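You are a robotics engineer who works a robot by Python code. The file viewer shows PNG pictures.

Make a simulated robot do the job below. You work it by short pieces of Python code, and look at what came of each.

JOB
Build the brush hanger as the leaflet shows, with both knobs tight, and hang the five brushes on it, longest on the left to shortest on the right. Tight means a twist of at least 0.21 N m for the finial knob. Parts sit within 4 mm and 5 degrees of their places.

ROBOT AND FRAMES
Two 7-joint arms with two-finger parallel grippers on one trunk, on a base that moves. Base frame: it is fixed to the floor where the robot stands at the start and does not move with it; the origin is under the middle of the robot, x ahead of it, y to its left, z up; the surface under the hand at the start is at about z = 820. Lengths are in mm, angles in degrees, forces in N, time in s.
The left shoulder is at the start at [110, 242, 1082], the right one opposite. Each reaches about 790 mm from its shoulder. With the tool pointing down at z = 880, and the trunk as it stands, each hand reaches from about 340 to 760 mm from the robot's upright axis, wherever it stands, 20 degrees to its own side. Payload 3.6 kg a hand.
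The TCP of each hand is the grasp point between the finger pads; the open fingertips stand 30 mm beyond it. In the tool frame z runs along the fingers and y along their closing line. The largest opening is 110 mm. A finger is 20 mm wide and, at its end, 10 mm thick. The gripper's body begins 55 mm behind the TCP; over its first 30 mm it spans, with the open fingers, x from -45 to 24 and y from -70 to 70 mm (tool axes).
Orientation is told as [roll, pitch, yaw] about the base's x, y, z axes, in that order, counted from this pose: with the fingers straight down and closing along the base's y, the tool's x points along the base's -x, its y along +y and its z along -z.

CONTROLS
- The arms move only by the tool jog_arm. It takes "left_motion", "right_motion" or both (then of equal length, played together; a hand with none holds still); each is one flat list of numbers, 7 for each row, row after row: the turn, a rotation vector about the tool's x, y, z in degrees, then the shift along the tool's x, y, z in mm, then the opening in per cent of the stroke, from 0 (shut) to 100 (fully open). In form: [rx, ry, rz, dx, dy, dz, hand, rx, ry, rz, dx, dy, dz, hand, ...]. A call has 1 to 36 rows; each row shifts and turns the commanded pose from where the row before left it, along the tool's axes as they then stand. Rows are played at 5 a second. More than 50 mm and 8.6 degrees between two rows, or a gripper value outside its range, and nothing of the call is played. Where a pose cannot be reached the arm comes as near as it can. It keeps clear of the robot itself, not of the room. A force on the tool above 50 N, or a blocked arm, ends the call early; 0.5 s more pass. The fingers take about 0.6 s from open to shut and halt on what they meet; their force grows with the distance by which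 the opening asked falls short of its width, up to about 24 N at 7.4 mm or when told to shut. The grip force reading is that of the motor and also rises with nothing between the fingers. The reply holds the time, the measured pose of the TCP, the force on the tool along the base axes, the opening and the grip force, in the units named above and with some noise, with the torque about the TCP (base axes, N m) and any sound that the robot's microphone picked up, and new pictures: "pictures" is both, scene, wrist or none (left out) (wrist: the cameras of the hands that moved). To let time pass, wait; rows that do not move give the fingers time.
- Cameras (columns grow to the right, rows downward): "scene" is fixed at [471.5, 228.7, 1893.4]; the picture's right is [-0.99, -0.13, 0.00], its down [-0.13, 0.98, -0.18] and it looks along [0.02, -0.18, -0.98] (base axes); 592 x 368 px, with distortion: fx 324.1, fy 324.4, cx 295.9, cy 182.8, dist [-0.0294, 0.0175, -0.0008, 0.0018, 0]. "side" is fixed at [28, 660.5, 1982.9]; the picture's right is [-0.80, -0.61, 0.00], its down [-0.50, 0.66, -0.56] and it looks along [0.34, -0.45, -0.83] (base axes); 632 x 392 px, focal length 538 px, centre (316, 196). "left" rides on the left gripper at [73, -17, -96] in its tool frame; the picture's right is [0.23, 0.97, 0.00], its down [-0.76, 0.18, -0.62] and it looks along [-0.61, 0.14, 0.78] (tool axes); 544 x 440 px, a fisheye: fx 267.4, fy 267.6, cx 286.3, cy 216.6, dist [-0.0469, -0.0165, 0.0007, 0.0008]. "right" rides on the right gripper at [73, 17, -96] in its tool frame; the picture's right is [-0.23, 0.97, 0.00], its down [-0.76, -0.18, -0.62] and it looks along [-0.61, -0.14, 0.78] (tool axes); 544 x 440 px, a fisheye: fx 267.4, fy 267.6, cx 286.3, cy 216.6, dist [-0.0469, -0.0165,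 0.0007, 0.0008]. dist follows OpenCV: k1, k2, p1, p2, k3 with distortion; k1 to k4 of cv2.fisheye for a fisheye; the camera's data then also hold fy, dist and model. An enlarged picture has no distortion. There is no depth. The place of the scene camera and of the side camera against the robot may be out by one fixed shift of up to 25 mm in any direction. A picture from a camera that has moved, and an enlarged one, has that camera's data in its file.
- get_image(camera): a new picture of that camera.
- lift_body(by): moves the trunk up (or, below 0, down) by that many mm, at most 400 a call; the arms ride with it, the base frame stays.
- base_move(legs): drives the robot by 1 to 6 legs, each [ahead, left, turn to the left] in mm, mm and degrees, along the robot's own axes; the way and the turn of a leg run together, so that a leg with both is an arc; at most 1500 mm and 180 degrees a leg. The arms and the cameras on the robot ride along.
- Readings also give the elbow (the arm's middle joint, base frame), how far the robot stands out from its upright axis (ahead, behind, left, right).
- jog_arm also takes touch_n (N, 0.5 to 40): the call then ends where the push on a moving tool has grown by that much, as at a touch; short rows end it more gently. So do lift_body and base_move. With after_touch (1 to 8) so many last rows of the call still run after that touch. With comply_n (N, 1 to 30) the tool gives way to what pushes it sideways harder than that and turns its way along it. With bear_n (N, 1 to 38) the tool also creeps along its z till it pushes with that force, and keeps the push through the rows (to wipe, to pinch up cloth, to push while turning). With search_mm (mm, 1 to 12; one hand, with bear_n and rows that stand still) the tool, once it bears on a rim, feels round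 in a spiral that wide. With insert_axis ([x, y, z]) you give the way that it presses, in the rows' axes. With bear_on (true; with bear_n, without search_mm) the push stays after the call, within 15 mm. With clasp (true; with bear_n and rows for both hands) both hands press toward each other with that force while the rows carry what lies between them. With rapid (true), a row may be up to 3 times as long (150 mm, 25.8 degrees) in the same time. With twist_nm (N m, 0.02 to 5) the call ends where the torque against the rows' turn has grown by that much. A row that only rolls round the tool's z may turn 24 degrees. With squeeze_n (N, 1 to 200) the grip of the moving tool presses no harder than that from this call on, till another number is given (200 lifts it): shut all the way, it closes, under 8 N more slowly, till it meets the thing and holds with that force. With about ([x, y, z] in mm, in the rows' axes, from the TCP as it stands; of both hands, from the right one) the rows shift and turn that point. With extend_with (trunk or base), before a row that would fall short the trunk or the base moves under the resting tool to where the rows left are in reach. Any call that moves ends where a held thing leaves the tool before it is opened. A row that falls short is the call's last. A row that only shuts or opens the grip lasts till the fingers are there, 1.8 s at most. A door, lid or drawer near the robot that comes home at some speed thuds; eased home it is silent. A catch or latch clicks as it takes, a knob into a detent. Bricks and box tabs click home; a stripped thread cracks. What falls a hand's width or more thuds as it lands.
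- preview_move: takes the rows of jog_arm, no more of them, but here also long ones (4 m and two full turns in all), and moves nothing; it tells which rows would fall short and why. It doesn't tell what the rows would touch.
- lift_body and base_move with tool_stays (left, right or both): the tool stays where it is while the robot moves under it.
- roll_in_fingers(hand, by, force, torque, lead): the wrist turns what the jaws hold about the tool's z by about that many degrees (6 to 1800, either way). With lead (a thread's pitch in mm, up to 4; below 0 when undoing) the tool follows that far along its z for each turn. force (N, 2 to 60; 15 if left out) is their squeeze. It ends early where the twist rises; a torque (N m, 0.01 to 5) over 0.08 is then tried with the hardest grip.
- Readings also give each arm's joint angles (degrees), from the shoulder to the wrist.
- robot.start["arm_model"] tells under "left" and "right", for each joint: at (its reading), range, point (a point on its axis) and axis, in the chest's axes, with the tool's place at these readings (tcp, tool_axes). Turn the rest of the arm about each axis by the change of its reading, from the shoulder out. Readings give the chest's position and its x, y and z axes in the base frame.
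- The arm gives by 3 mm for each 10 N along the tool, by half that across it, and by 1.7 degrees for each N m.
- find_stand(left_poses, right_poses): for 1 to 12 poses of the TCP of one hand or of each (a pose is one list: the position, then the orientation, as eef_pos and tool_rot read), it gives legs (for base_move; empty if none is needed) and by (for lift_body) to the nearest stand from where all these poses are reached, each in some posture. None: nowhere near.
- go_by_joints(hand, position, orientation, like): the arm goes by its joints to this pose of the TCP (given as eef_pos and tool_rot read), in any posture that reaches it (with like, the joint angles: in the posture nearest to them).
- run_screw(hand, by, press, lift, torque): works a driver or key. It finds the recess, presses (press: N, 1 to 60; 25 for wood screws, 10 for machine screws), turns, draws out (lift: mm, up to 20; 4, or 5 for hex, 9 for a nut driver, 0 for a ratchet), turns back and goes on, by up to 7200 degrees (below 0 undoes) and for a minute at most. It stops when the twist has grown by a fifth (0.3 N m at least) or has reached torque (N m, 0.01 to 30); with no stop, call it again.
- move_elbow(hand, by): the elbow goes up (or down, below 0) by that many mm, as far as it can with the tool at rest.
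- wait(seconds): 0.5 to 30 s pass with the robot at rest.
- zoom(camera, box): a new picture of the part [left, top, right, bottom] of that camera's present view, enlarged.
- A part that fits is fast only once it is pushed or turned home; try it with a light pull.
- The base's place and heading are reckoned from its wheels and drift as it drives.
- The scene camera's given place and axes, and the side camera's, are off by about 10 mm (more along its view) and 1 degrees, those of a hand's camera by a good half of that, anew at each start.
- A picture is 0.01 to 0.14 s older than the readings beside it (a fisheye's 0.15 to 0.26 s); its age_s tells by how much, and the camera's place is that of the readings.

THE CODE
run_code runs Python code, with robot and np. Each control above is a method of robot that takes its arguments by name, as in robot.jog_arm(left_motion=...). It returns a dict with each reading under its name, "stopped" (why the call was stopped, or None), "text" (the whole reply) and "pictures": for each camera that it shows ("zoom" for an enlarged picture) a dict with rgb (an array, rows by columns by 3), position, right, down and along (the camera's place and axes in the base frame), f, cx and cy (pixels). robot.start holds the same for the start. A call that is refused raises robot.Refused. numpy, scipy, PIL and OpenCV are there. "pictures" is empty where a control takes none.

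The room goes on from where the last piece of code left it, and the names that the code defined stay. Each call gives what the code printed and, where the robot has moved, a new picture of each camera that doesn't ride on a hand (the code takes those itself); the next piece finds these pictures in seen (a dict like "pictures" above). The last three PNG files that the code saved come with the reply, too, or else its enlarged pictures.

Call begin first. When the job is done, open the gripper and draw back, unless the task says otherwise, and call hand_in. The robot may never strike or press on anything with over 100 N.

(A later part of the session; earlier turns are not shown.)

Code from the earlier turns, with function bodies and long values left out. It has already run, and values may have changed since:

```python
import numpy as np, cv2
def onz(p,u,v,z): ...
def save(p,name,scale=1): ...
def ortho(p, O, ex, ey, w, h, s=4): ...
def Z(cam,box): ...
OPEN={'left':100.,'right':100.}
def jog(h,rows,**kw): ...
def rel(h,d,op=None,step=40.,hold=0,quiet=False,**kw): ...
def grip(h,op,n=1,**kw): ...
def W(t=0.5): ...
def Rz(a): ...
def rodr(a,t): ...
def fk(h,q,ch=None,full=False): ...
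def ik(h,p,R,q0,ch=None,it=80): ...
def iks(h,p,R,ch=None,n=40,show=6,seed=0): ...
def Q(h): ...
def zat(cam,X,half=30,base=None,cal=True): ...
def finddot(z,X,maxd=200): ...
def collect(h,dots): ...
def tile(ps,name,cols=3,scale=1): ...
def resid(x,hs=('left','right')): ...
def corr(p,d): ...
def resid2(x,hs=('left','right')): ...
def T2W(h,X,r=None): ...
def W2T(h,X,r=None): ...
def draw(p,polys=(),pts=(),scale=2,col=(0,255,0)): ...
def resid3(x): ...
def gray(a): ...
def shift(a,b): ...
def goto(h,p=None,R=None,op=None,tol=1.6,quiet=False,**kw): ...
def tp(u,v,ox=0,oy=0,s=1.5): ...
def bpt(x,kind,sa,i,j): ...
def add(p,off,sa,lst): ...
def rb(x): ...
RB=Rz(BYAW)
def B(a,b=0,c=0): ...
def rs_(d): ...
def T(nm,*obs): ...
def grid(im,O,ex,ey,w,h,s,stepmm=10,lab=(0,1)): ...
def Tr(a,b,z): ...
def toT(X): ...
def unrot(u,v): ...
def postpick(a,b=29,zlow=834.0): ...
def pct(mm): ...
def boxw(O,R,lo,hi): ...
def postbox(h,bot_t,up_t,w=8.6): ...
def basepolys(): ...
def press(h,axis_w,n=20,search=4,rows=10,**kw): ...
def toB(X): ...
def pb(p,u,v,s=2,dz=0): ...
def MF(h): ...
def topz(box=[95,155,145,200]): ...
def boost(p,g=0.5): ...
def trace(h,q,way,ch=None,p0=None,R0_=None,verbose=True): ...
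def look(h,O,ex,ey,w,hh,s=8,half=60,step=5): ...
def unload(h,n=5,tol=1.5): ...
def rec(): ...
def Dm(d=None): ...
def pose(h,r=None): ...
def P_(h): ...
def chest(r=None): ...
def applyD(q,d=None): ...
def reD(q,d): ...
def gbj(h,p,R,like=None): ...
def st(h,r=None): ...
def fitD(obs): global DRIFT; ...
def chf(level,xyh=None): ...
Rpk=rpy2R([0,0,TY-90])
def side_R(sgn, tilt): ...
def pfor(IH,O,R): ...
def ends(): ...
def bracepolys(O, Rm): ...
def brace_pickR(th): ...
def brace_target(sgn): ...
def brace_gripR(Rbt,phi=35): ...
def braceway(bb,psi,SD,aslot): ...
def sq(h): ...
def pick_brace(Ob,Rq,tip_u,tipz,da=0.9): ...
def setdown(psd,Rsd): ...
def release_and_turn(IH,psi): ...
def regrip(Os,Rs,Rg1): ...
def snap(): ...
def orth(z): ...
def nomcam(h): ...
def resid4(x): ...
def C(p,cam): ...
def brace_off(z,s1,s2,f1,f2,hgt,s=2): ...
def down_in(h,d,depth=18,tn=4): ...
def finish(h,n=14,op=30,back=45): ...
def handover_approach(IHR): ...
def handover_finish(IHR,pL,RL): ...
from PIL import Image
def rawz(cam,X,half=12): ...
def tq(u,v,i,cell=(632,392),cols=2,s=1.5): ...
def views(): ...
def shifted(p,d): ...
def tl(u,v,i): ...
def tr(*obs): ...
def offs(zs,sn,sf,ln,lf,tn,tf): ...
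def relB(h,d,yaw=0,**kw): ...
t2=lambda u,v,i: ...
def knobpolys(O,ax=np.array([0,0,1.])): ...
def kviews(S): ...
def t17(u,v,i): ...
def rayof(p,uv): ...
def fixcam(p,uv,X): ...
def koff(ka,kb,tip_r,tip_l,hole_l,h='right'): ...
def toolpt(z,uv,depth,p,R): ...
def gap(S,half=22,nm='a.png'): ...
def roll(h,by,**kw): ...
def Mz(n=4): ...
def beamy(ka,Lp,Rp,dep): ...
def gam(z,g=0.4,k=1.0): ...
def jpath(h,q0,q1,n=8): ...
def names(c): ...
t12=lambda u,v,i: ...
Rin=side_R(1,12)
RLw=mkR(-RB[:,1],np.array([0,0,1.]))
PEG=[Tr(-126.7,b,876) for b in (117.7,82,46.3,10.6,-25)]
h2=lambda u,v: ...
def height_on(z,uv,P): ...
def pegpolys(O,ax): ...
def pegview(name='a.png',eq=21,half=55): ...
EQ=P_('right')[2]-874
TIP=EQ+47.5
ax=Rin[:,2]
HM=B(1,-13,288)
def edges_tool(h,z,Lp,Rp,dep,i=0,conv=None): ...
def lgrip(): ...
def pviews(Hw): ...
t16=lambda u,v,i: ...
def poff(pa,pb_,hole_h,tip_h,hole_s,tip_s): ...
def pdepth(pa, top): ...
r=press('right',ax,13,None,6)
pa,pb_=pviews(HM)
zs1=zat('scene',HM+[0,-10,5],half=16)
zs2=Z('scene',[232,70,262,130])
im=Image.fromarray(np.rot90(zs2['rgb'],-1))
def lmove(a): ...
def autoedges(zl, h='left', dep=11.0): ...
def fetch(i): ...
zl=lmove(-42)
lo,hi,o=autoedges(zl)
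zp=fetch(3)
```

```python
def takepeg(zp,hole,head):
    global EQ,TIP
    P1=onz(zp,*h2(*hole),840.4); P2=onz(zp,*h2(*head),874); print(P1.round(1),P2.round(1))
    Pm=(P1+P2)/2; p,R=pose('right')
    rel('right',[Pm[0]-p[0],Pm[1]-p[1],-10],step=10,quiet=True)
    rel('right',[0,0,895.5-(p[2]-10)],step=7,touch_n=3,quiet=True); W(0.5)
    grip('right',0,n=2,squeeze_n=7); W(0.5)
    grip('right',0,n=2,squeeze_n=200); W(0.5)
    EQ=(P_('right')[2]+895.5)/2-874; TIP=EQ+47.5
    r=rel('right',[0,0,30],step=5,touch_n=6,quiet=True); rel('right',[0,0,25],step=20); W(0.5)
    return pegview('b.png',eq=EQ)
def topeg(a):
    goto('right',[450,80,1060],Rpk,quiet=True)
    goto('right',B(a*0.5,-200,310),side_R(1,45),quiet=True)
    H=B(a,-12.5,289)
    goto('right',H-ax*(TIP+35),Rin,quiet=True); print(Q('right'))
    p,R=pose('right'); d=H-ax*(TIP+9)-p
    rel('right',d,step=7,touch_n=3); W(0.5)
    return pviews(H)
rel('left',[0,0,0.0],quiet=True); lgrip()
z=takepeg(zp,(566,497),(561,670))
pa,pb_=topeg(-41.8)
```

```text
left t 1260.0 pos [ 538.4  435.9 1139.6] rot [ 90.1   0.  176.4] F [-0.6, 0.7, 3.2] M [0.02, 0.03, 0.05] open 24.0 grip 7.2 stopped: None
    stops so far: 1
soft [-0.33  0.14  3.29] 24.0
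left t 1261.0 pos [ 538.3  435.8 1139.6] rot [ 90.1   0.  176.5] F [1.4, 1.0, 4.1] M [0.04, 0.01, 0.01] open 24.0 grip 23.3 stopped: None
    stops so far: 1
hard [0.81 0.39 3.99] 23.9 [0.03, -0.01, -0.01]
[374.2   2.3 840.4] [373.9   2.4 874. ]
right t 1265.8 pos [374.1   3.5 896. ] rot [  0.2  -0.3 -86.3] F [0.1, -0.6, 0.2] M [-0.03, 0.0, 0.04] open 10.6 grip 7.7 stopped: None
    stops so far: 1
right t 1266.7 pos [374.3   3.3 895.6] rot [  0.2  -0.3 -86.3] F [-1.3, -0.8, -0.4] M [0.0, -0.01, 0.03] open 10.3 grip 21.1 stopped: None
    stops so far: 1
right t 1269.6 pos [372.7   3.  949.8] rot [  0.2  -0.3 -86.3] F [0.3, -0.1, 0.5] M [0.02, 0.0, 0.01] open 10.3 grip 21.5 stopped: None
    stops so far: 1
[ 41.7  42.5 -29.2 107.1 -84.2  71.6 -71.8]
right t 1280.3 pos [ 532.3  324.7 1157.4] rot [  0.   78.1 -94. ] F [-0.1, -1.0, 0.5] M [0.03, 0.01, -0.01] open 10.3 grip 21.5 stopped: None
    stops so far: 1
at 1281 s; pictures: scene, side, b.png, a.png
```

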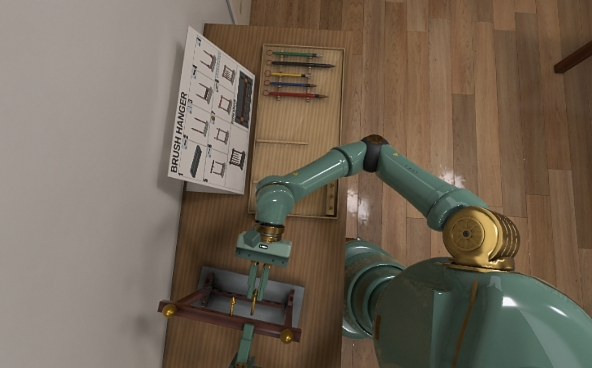

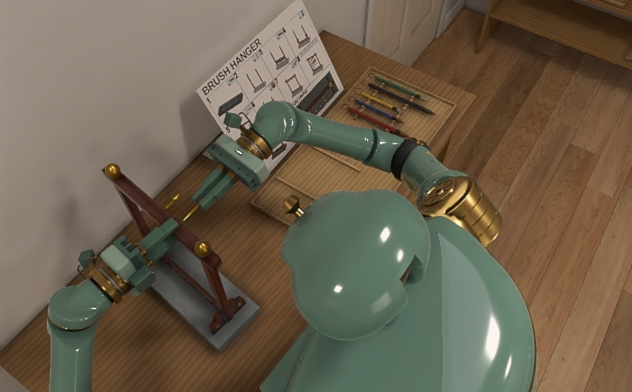

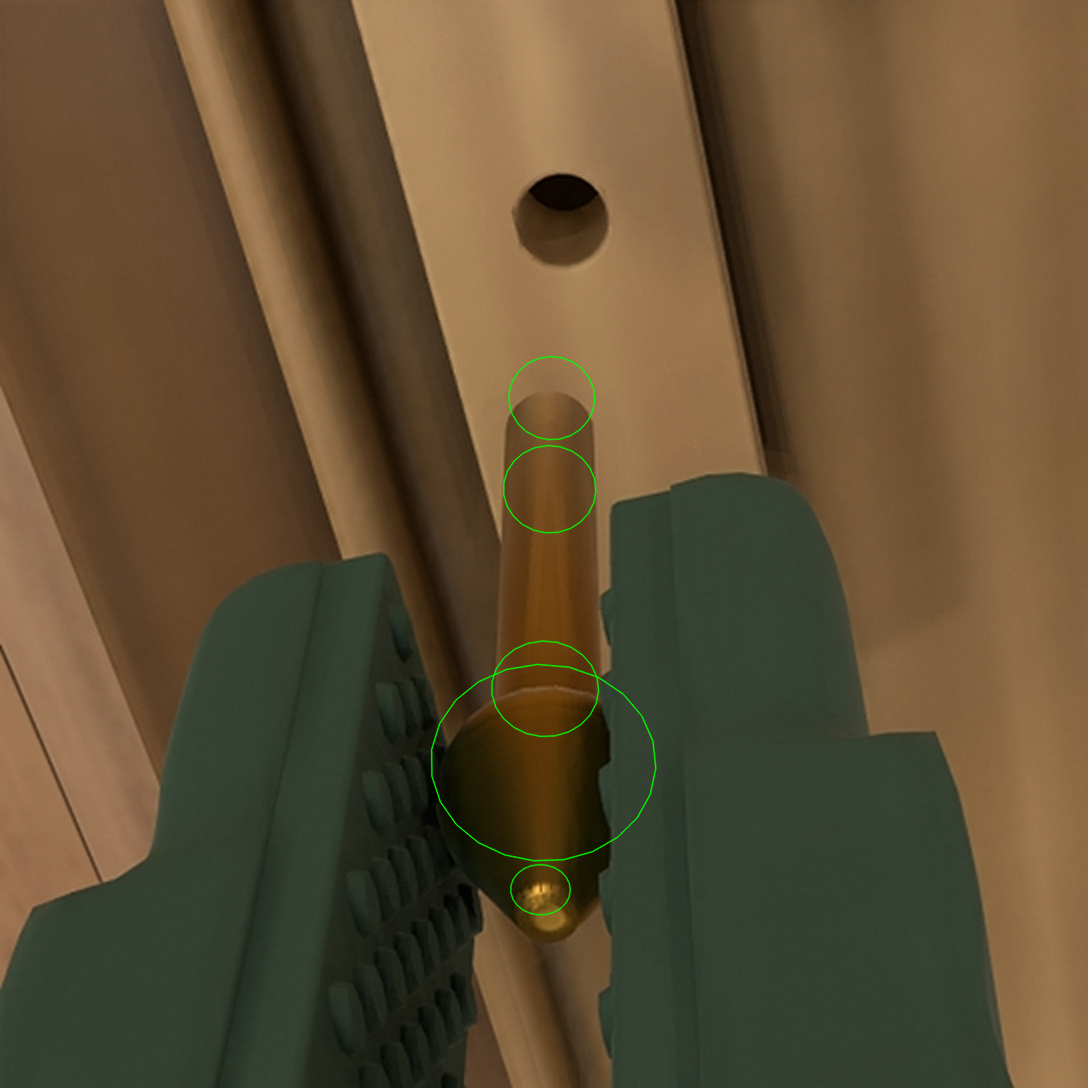

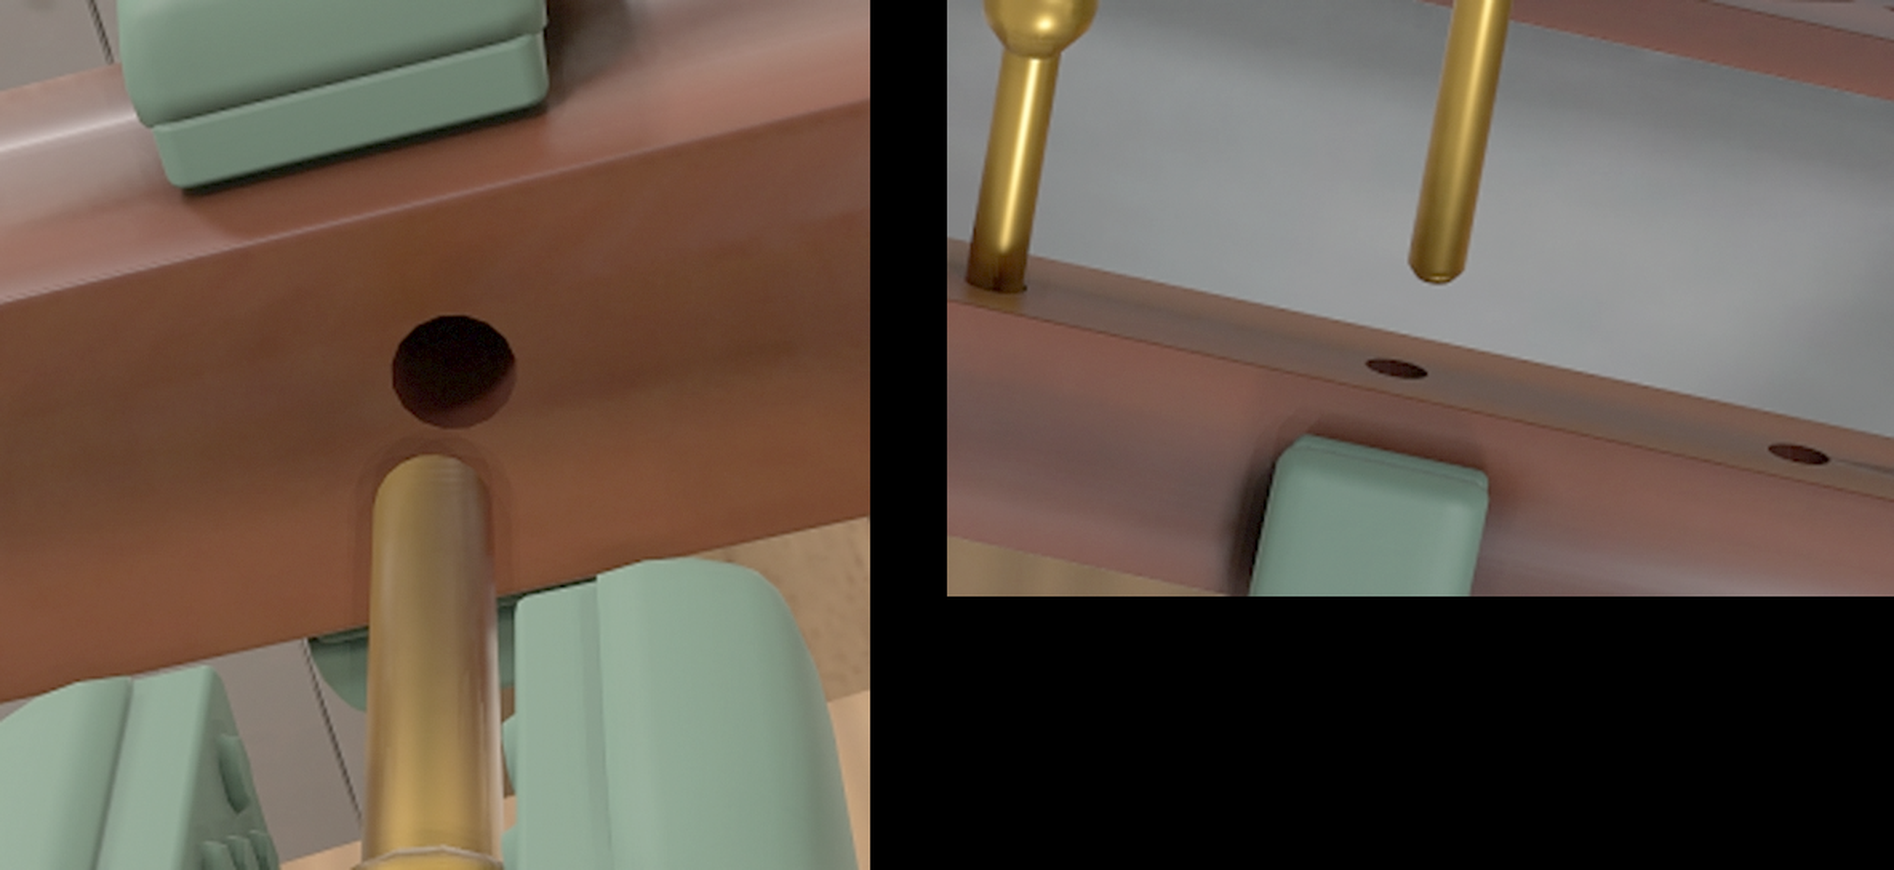

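```python
def feed(dp):
    jog('right',[[0,0,0,dp[0]/2,dp[1]/2,(dp[2]-2.5)/2,0]]*2+[[0,0,0,0,0,0,0]]); W(0.5)
    p0=P_('right')
    r=jog('right',[[0,0,0,0,0,1.0,0]]*25,touch_n=3); st('right'); W(0.5)
    dep=(P_('right')-p0)@ax-2.5; print('past the face',dep.round(1),MF('right'),MF('left'))
    return dep
dp=poff(pa,pb_,(454,372),(432,499),(1396,368),(1436,281))
dep=feed(dp); pa,pb_=pviews(HM)
```

```text
tip in tool [-1.82 -0.65 69.05] hole-tip (tool) [3.04 1.88 8.15] res [0.11 0.11] hole B [-41.  -13.3 289.8]
right t 1287.8 pos [ 536.3  351.2 1154.1] rot [  0.   78.2 -94. ] F [0.7, -1.0, 1.0] M [0.05, 0.0, 0.02] open 10.3 grip 20.9 stopped: stopped in row 25 (right hand): the force on the tool changed by as much as was asked; the commanded pose now lies on the row's line, as far along as the tool got
    stops so far: 1
past the face 18.5 [ 0.61 -0.24  0.14] [-1.07  0.09  1.51]
at 1288 s; pictures: scene, side, a.png
```

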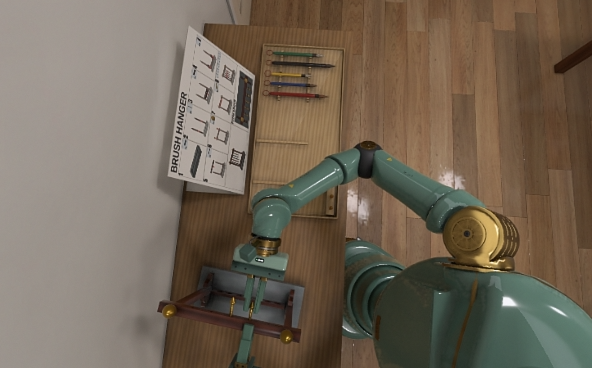

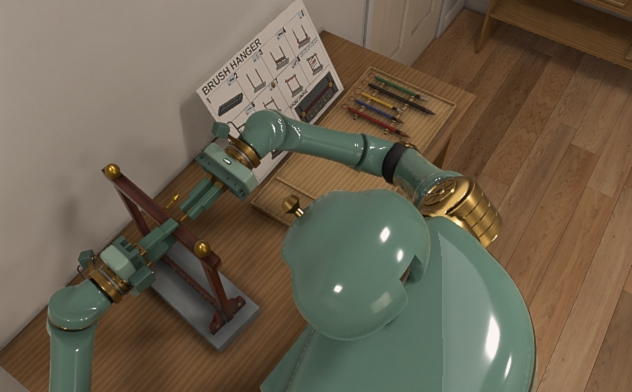

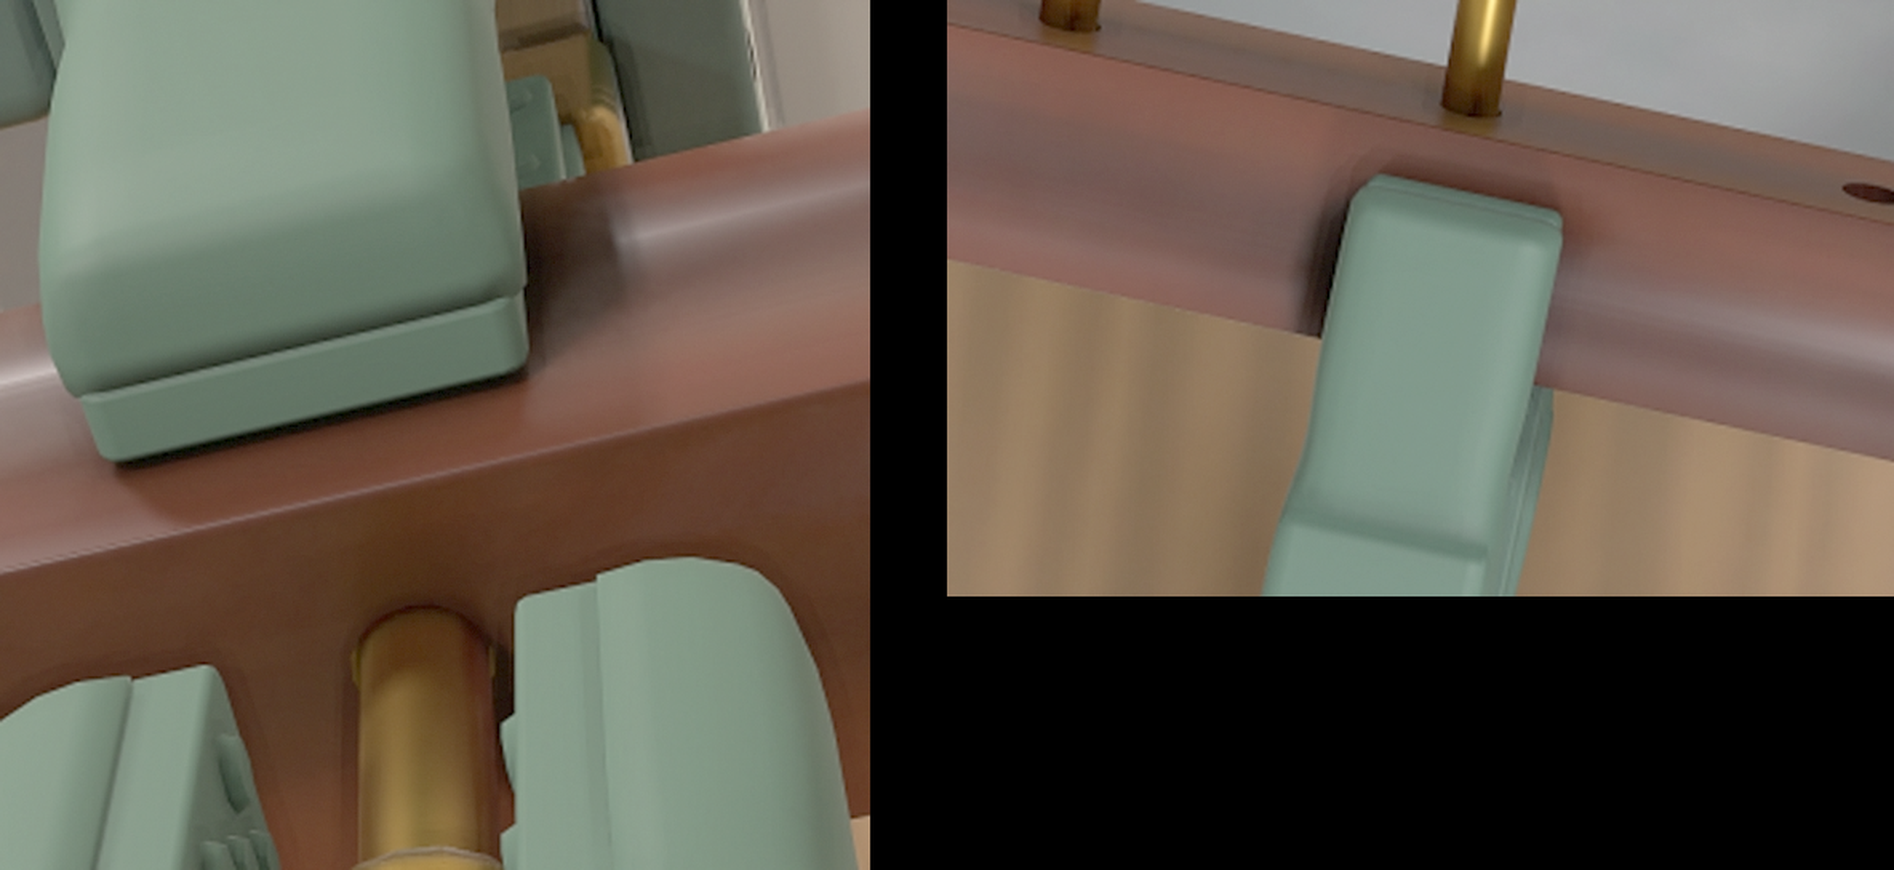

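```python
def seat():
    r=press('right',ax,8,None,5); W(0.5); print(MF('right'),MF('left'))
    unload('right')
    grip('right',pct(22),n=3); jog('right',[[0,0,0,0,0,-10,OPEN['right']]]*5); W(0.5)
    return zat('scene',HM+[0,-10,5],half=22)
zs1=seat()
zl=lmove(-83.6); lo,hi,o=autoedges(zl); save(zs1,'b.png',1.5)
zp=fetch(2)
```

```text
right t 1289.4 pos [ 536.7  354.6 1154.2] rot [  0.3  78.3 -93.9] F [-1.0, -6.5, 1.7] M [-0.02, 0.0, 0.03] open 10.3 grip 20.4 stopped: None
    stops so far: 1
[-0.37 -6.46  1.89] [-0.5   6.14  0.99]
unloaded [ 536.3  351.6 1155. ] [-0.32 -1.33 -1.04]
right t 1293.3 pos [ 536.2  351.6 1154.8] rot [ -0.2  78.2 -94.1] F [0.5, 0.6, -0.2] M [0.0, 0.01, 0.01] open 22.6 grip 0.1 stopped: None
    stops so far: 1
left t 1296.2 pos [ 539.4  437.2 1139.6] rot [ 90.1  -0.1 176.3] F [-0.8, 0.6, -0.9] M [-0.01, 0.05, 0.0] open 39.9 grip 0.1 stopped: None
    stops so far: 1
left t 1300.5 pos [ 498.   437.2 1138.9] rot [ 90.    0.4 176.3] F [0.6, -0.6, -0.2] M [0.04, 0.01, 0.01] open 39.9 grip 0.0 stopped: None
    stops so far: 1
beam edges -11.8 11.1
right t 1308.1 pos [370.4  38.  926.3] rot [ -0.1   0.1 -86.2] F [-1.0, -0.5, -0.2] M [-0.03, -0.03, 0.01] open 26.7 grip 0.1 stopped: None
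    stops so far: 1
[  47.7   84.7  -74.9  127.5 -136.5   80.3  -69.5]
at 1309 s; pictures: scene, side, b.png, a.png
```

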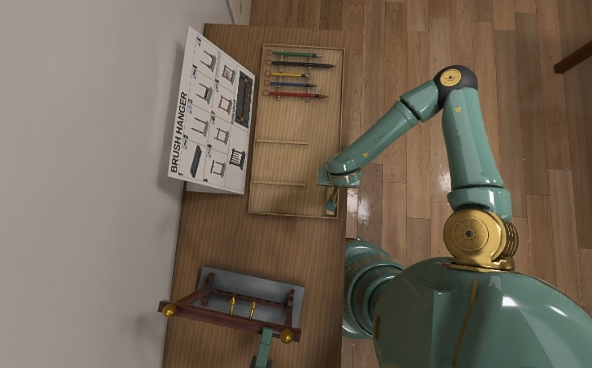

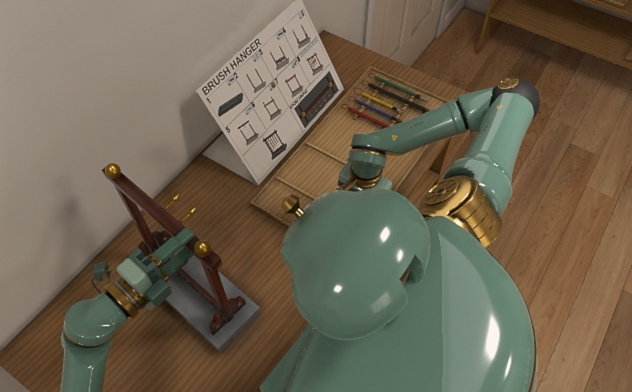

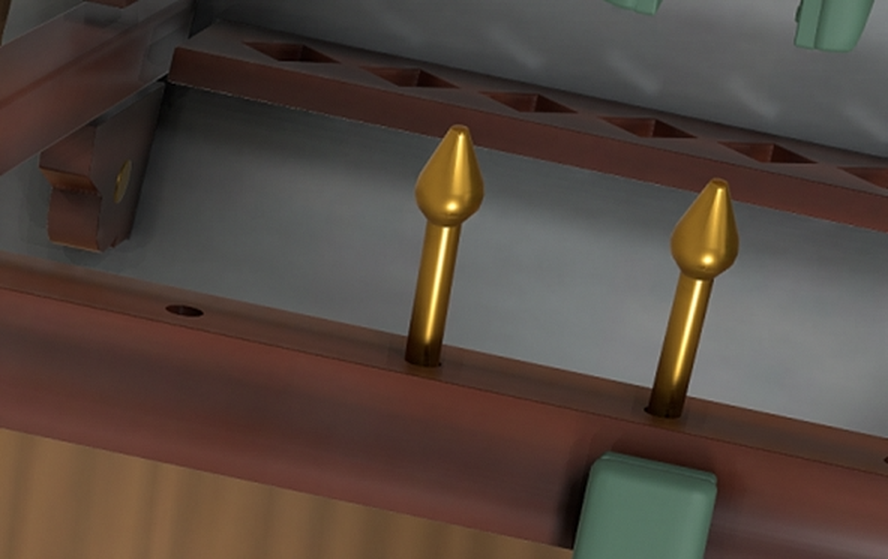

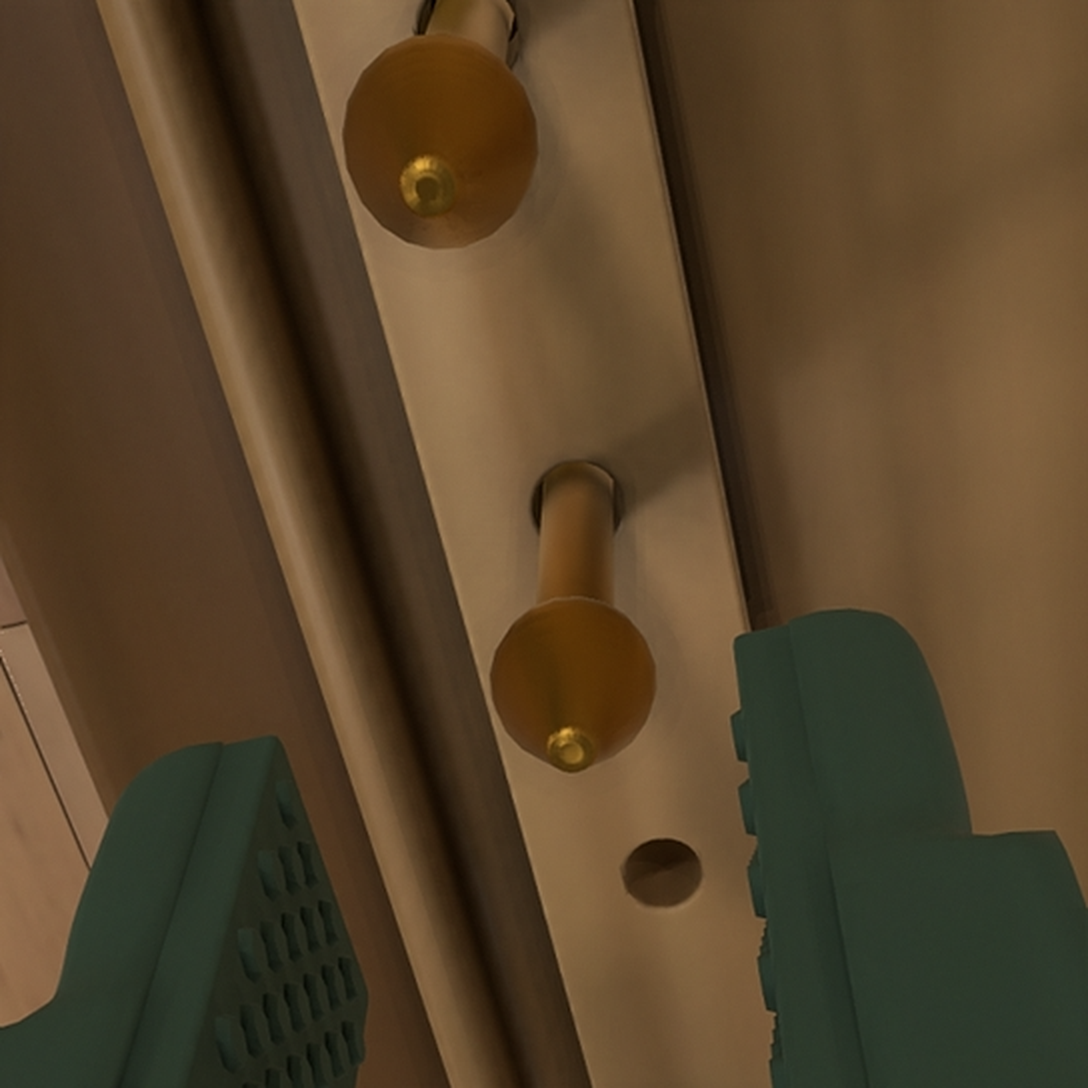

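```python
lgrip()
z=takepeg(zp,(578,504),(573,677))
pa,pb_=topeg(-83.0)
import os
if os.path.exists('b.png'): os.remove('b.png')
```

```text
left t 1310.4 pos [ 498.1  437.6 1138.7] rot [ 90.1   0.2 176.2] F [-1.3, 0.1, 2.6] M [0.04, 0.03, -0.01] open 23.9 grip 7.0 stopped: None
    stops so far: 1
soft [-0.82  0.29  1.46] 23.9
left t 1311.4 pos [ 497.8  437.5 1138.7] rot [ 90.1   0.2 176.2] F [0.4, 0.1, 2.3] M [0.02, -0.03, 0.02] open 23.7 grip 24.1 stopped: None
    stops so far: 1
hard [0.74 0.06 2.18] 23.6 [0.04, -0.03, -0.01]
[372.7  37.2 840.4] [372.3  37.3 874. ]
right t 1316.3 pos [375.2  35.6 893. ] rot [  0.2  -0.1 -86.2] F [0.4, 0.6, -0.1] M [0.0, -0.02, 0.0] open 11.0 grip 6.6 stopped: None
    stops so far: 1
right t 1317.4 pos [374.8  36.  892.5] rot [  0.3  -0.1 -86.2] F [0.1, 0.7, 0.5] M [0.05, -0.08, 0.0] open 10.1 grip 22.1 stopped: None
    stops so far: 1
right t 1320.3 pos [372.4  38.  946.7] rot [  0.2  -0.1 -86.2] F [0.6, 0.1, -0.8] M [0.01, 0.0, -0.02] open 10.1 grip 22.6 stopped: None
    stops so far: 1
[ 35.   45.8 -26.  117.3 -84.6  67.  -66. ]
right t 1328.4 pos [ 494.4  329.5 1158.8] rot [ -0.6  77.9 -94.4] F [-0.3, -0.3, 0.7] M [0.0, 0.03, 0.02] open 10.1 grip 22.1 stopped: None
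    stops so far: 1
at 1329 s; pictures: scene, side, a.png
```

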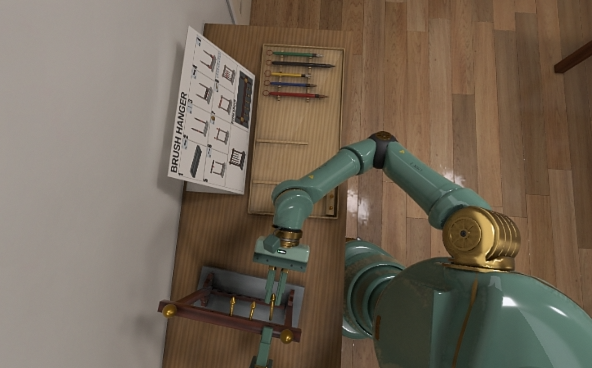

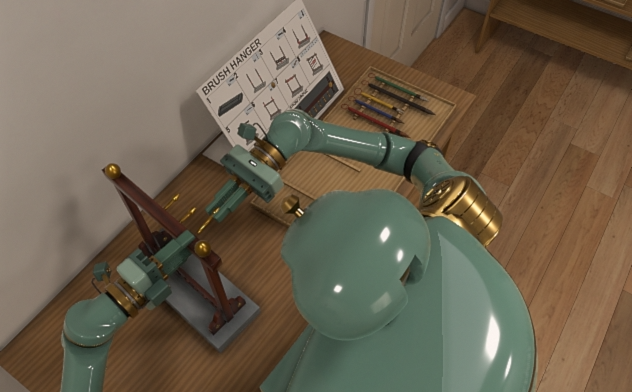

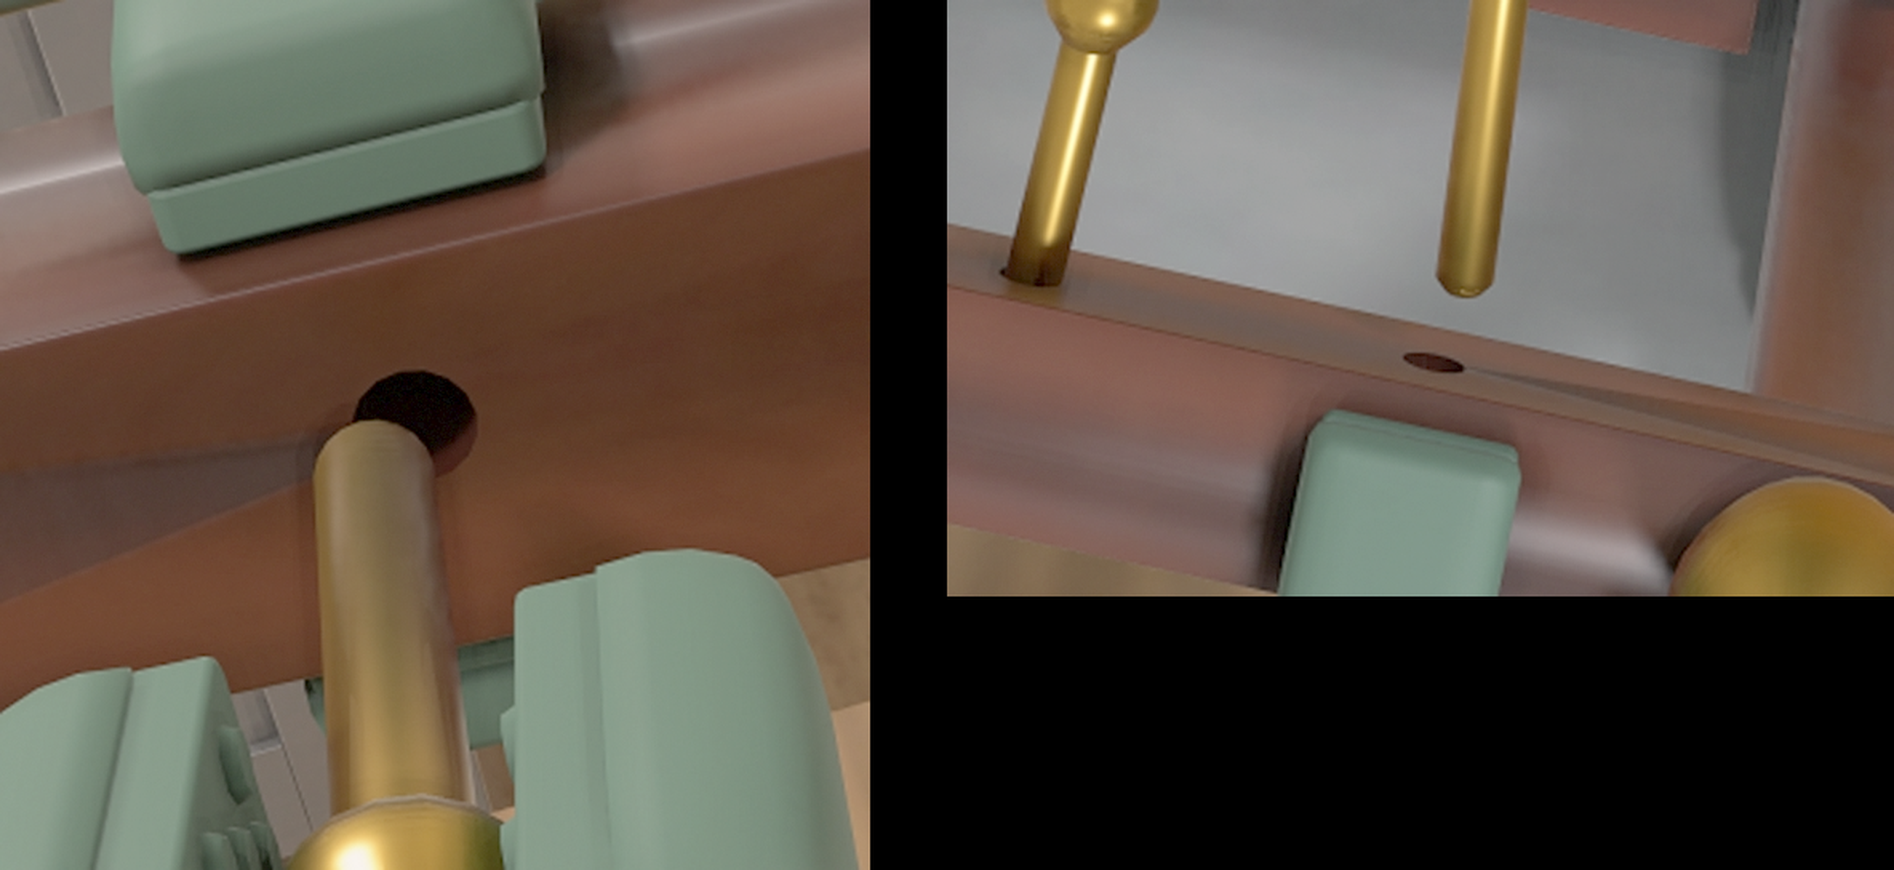

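```python
dp=poff(pa,pb_,(415,426),(373,466),(1434,363),(1464,294))
p,R=pose('right'); Tt=toolpt(pa,t16(373,466,0),TIP,p,R)
hd=toolpt(pa,t16(400,868,0),EQ+5.5,p,R); print('neck',hd)
phi=np.degrees(np.arctan2(Tt[1]-0.0,47.5)); print(phi)
jog('right',[[phi/2,0,0,dp[0]/2,dp[1]/2,0.5,0]]*2+[[0,0,0,0,0,0,0]],about=[float(v) for v in Tt]); W(0.5); st('right')
pa,pb_=pviews(HM)
```

```text
tip in tool [ 0.53 -3.04 67.8 ] hole-tip (tool) [-1.65  1.62  8.32] res [0.03 0.03] hole B [-81.9 -12.5 288.9]
neck [ 1.08 -0.79 25.8 ]
-3.6577751131942677
right t 1330.1 pos [ 489.5  328.6 1157.7] rot [  4.3  78.2 -93.3] F [0.6, -1.0, -0.2] M [-0.01, 0.02, -0.03] open 10.1 grip 22.7 stopped: None
    stops so far: 1
at 1330 s; pictures: scene, side, a.png
```

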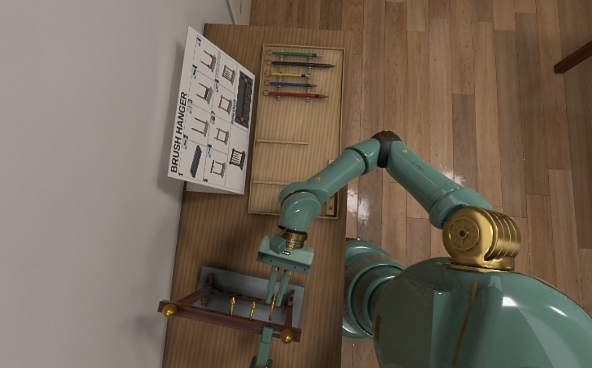

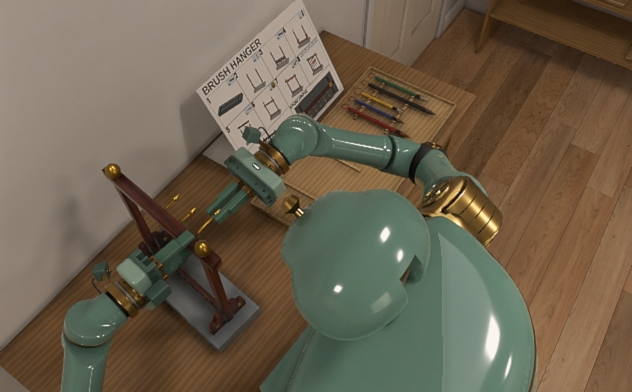

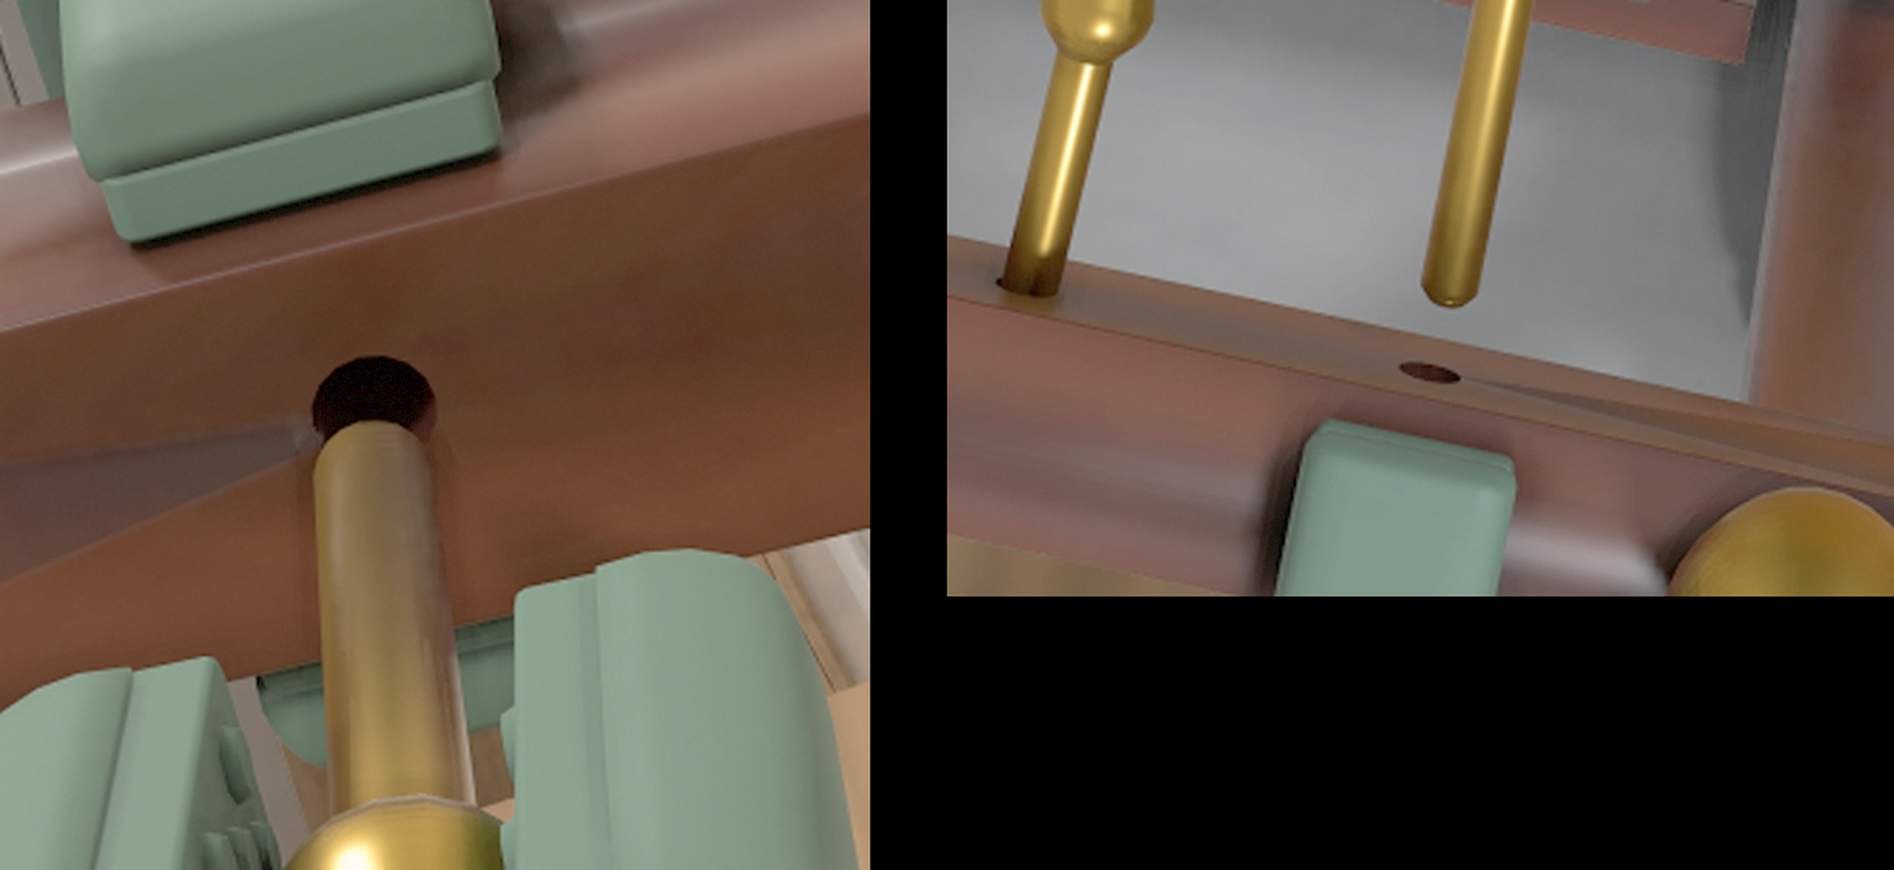

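```python
def feed(dp):
    p,R=pose('right'); at=R.T@ax
    m=dp-at*2.5
    jog('right',[[0,0,0,m[0]/2,m[1]/2,m[2]/2,0]]*2+[[0,0,0,0,0,0,0]]); W(0.5)
    p0=P_('right')
    r=jog('right',[[0,0,0,at[0],at[1],at[2],0]]*26,touch_n=3); st('right'); W(0.5)
    dep=(P_('right')-p0)@ax-2.5; print('past the face',dep.round(1),MF('right'),MF('left'))
    return dep
dp=poff(pa,pb_,(374.5,412),(373,466),(1429.5,372.5),(1448,303))
dep=feed(dp); pa,pb_=pviews(HM)
```

```text
tip in tool [ 0.53 -3.04 67.8 ] hole-tip (tool) [-0.13 -0.08  7.39] res [0.06 0.06] hole B [-83.4 -13.8 289.8]
right t 1333.3 pos [ 490.8  339.1 1153.3] rot [  4.5  78.1 -93.2] F [0.8, -1.4, 0.1] M [0.03, -0.03, -0.07] open 10.1 grip 22.2 stopped: stopped in row 7 (right hand): the force on the tool changed by as much as was asked; the commanded pose now lies on the row's line, as far along as the tool got
    stops so far: 1
past the face 3.7 [ 1.18 -0.83  0.2 ] [-1.21  0.73  1.83]
at 1334 s; pictures: scene, side, a.png
```

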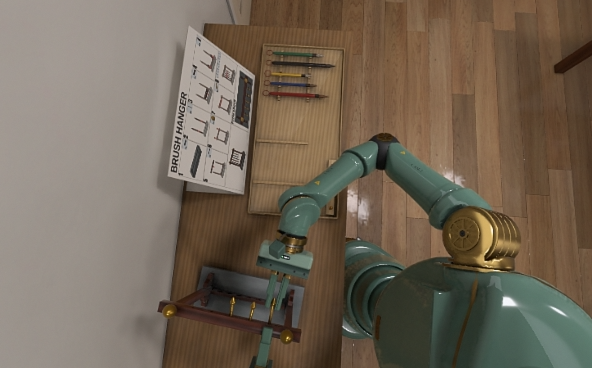

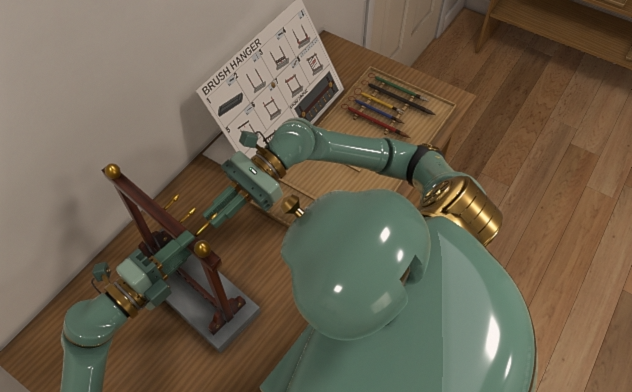

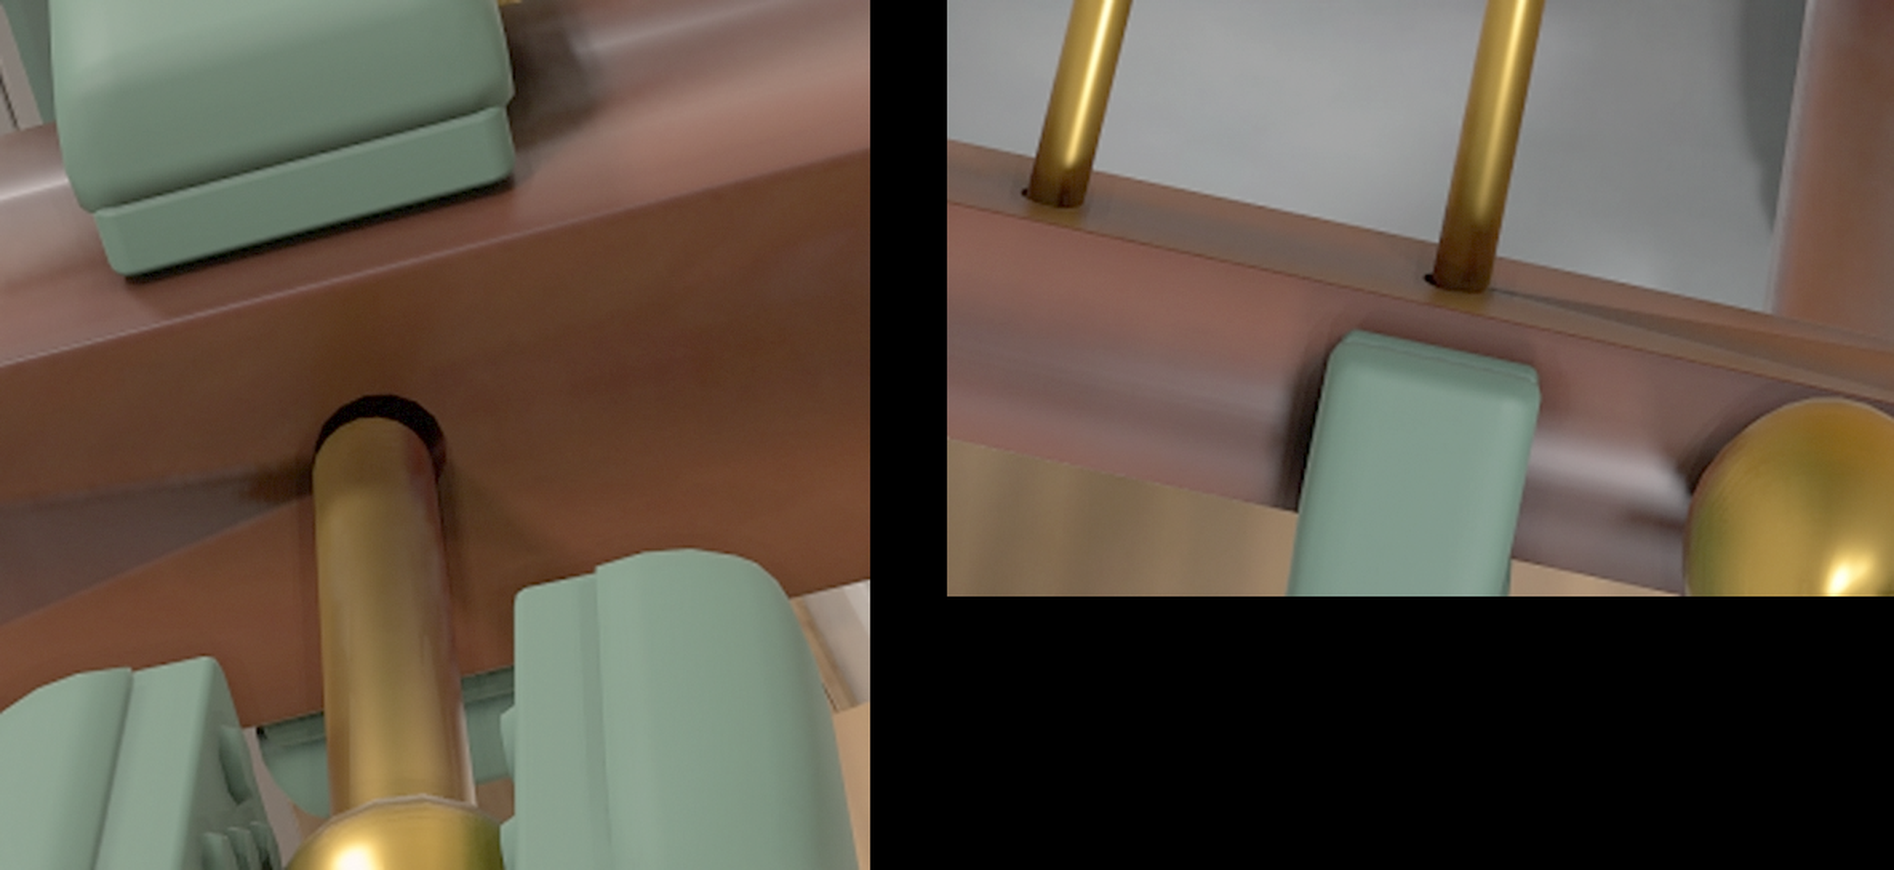

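```python
def refeed(hole,shoulder):
    p,R=pose('right'); at=R.T@ax
    d=toolpt(pa,t16(*hole,0),TIP-0.7,p,R)-toolpt(pa,t16(*shoulder,0),TIP-0.7,p,R); print(d)
    jog('right',[[0,0,0,d[0],d[1],-0.4,0],[0,0,0,0,0,0,0]]); W(0.5)
    p0=P_('right')
    r=jog('right',[[0,0,0,at[0],at[1],at[2],0]]*24,touch_n=4); st('right'); W(0.5)
    dep=(P_('right')-p0)@ax; print('went',dep.round(1),MF('right'),MF('left')); return dep
dep=refeed((380,454),(374,472)); pa,pb_=pviews(HM)
```

```text
[ 0.81  0.5  -0.  ]
right t 1339.7 pos [ 490.7  357.3 1151.3] rot [  4.   78.  -93.5] F [-0.5, -1.0, -0.7] M [-0.08, 0.0, -0.02] open 10.1 grip 22.7 stopped: stopped in row 22 (right hand): the force on the tool changed by as much as was asked; the commanded pose now lies on the row's line, as far along as the tool got
    stops so far: 1
went 18.5 [-0.69 -0.78 -0.45] [-0.64 -0.29  1.53]
at 1340 s; pictures: scene, side, a.png
```

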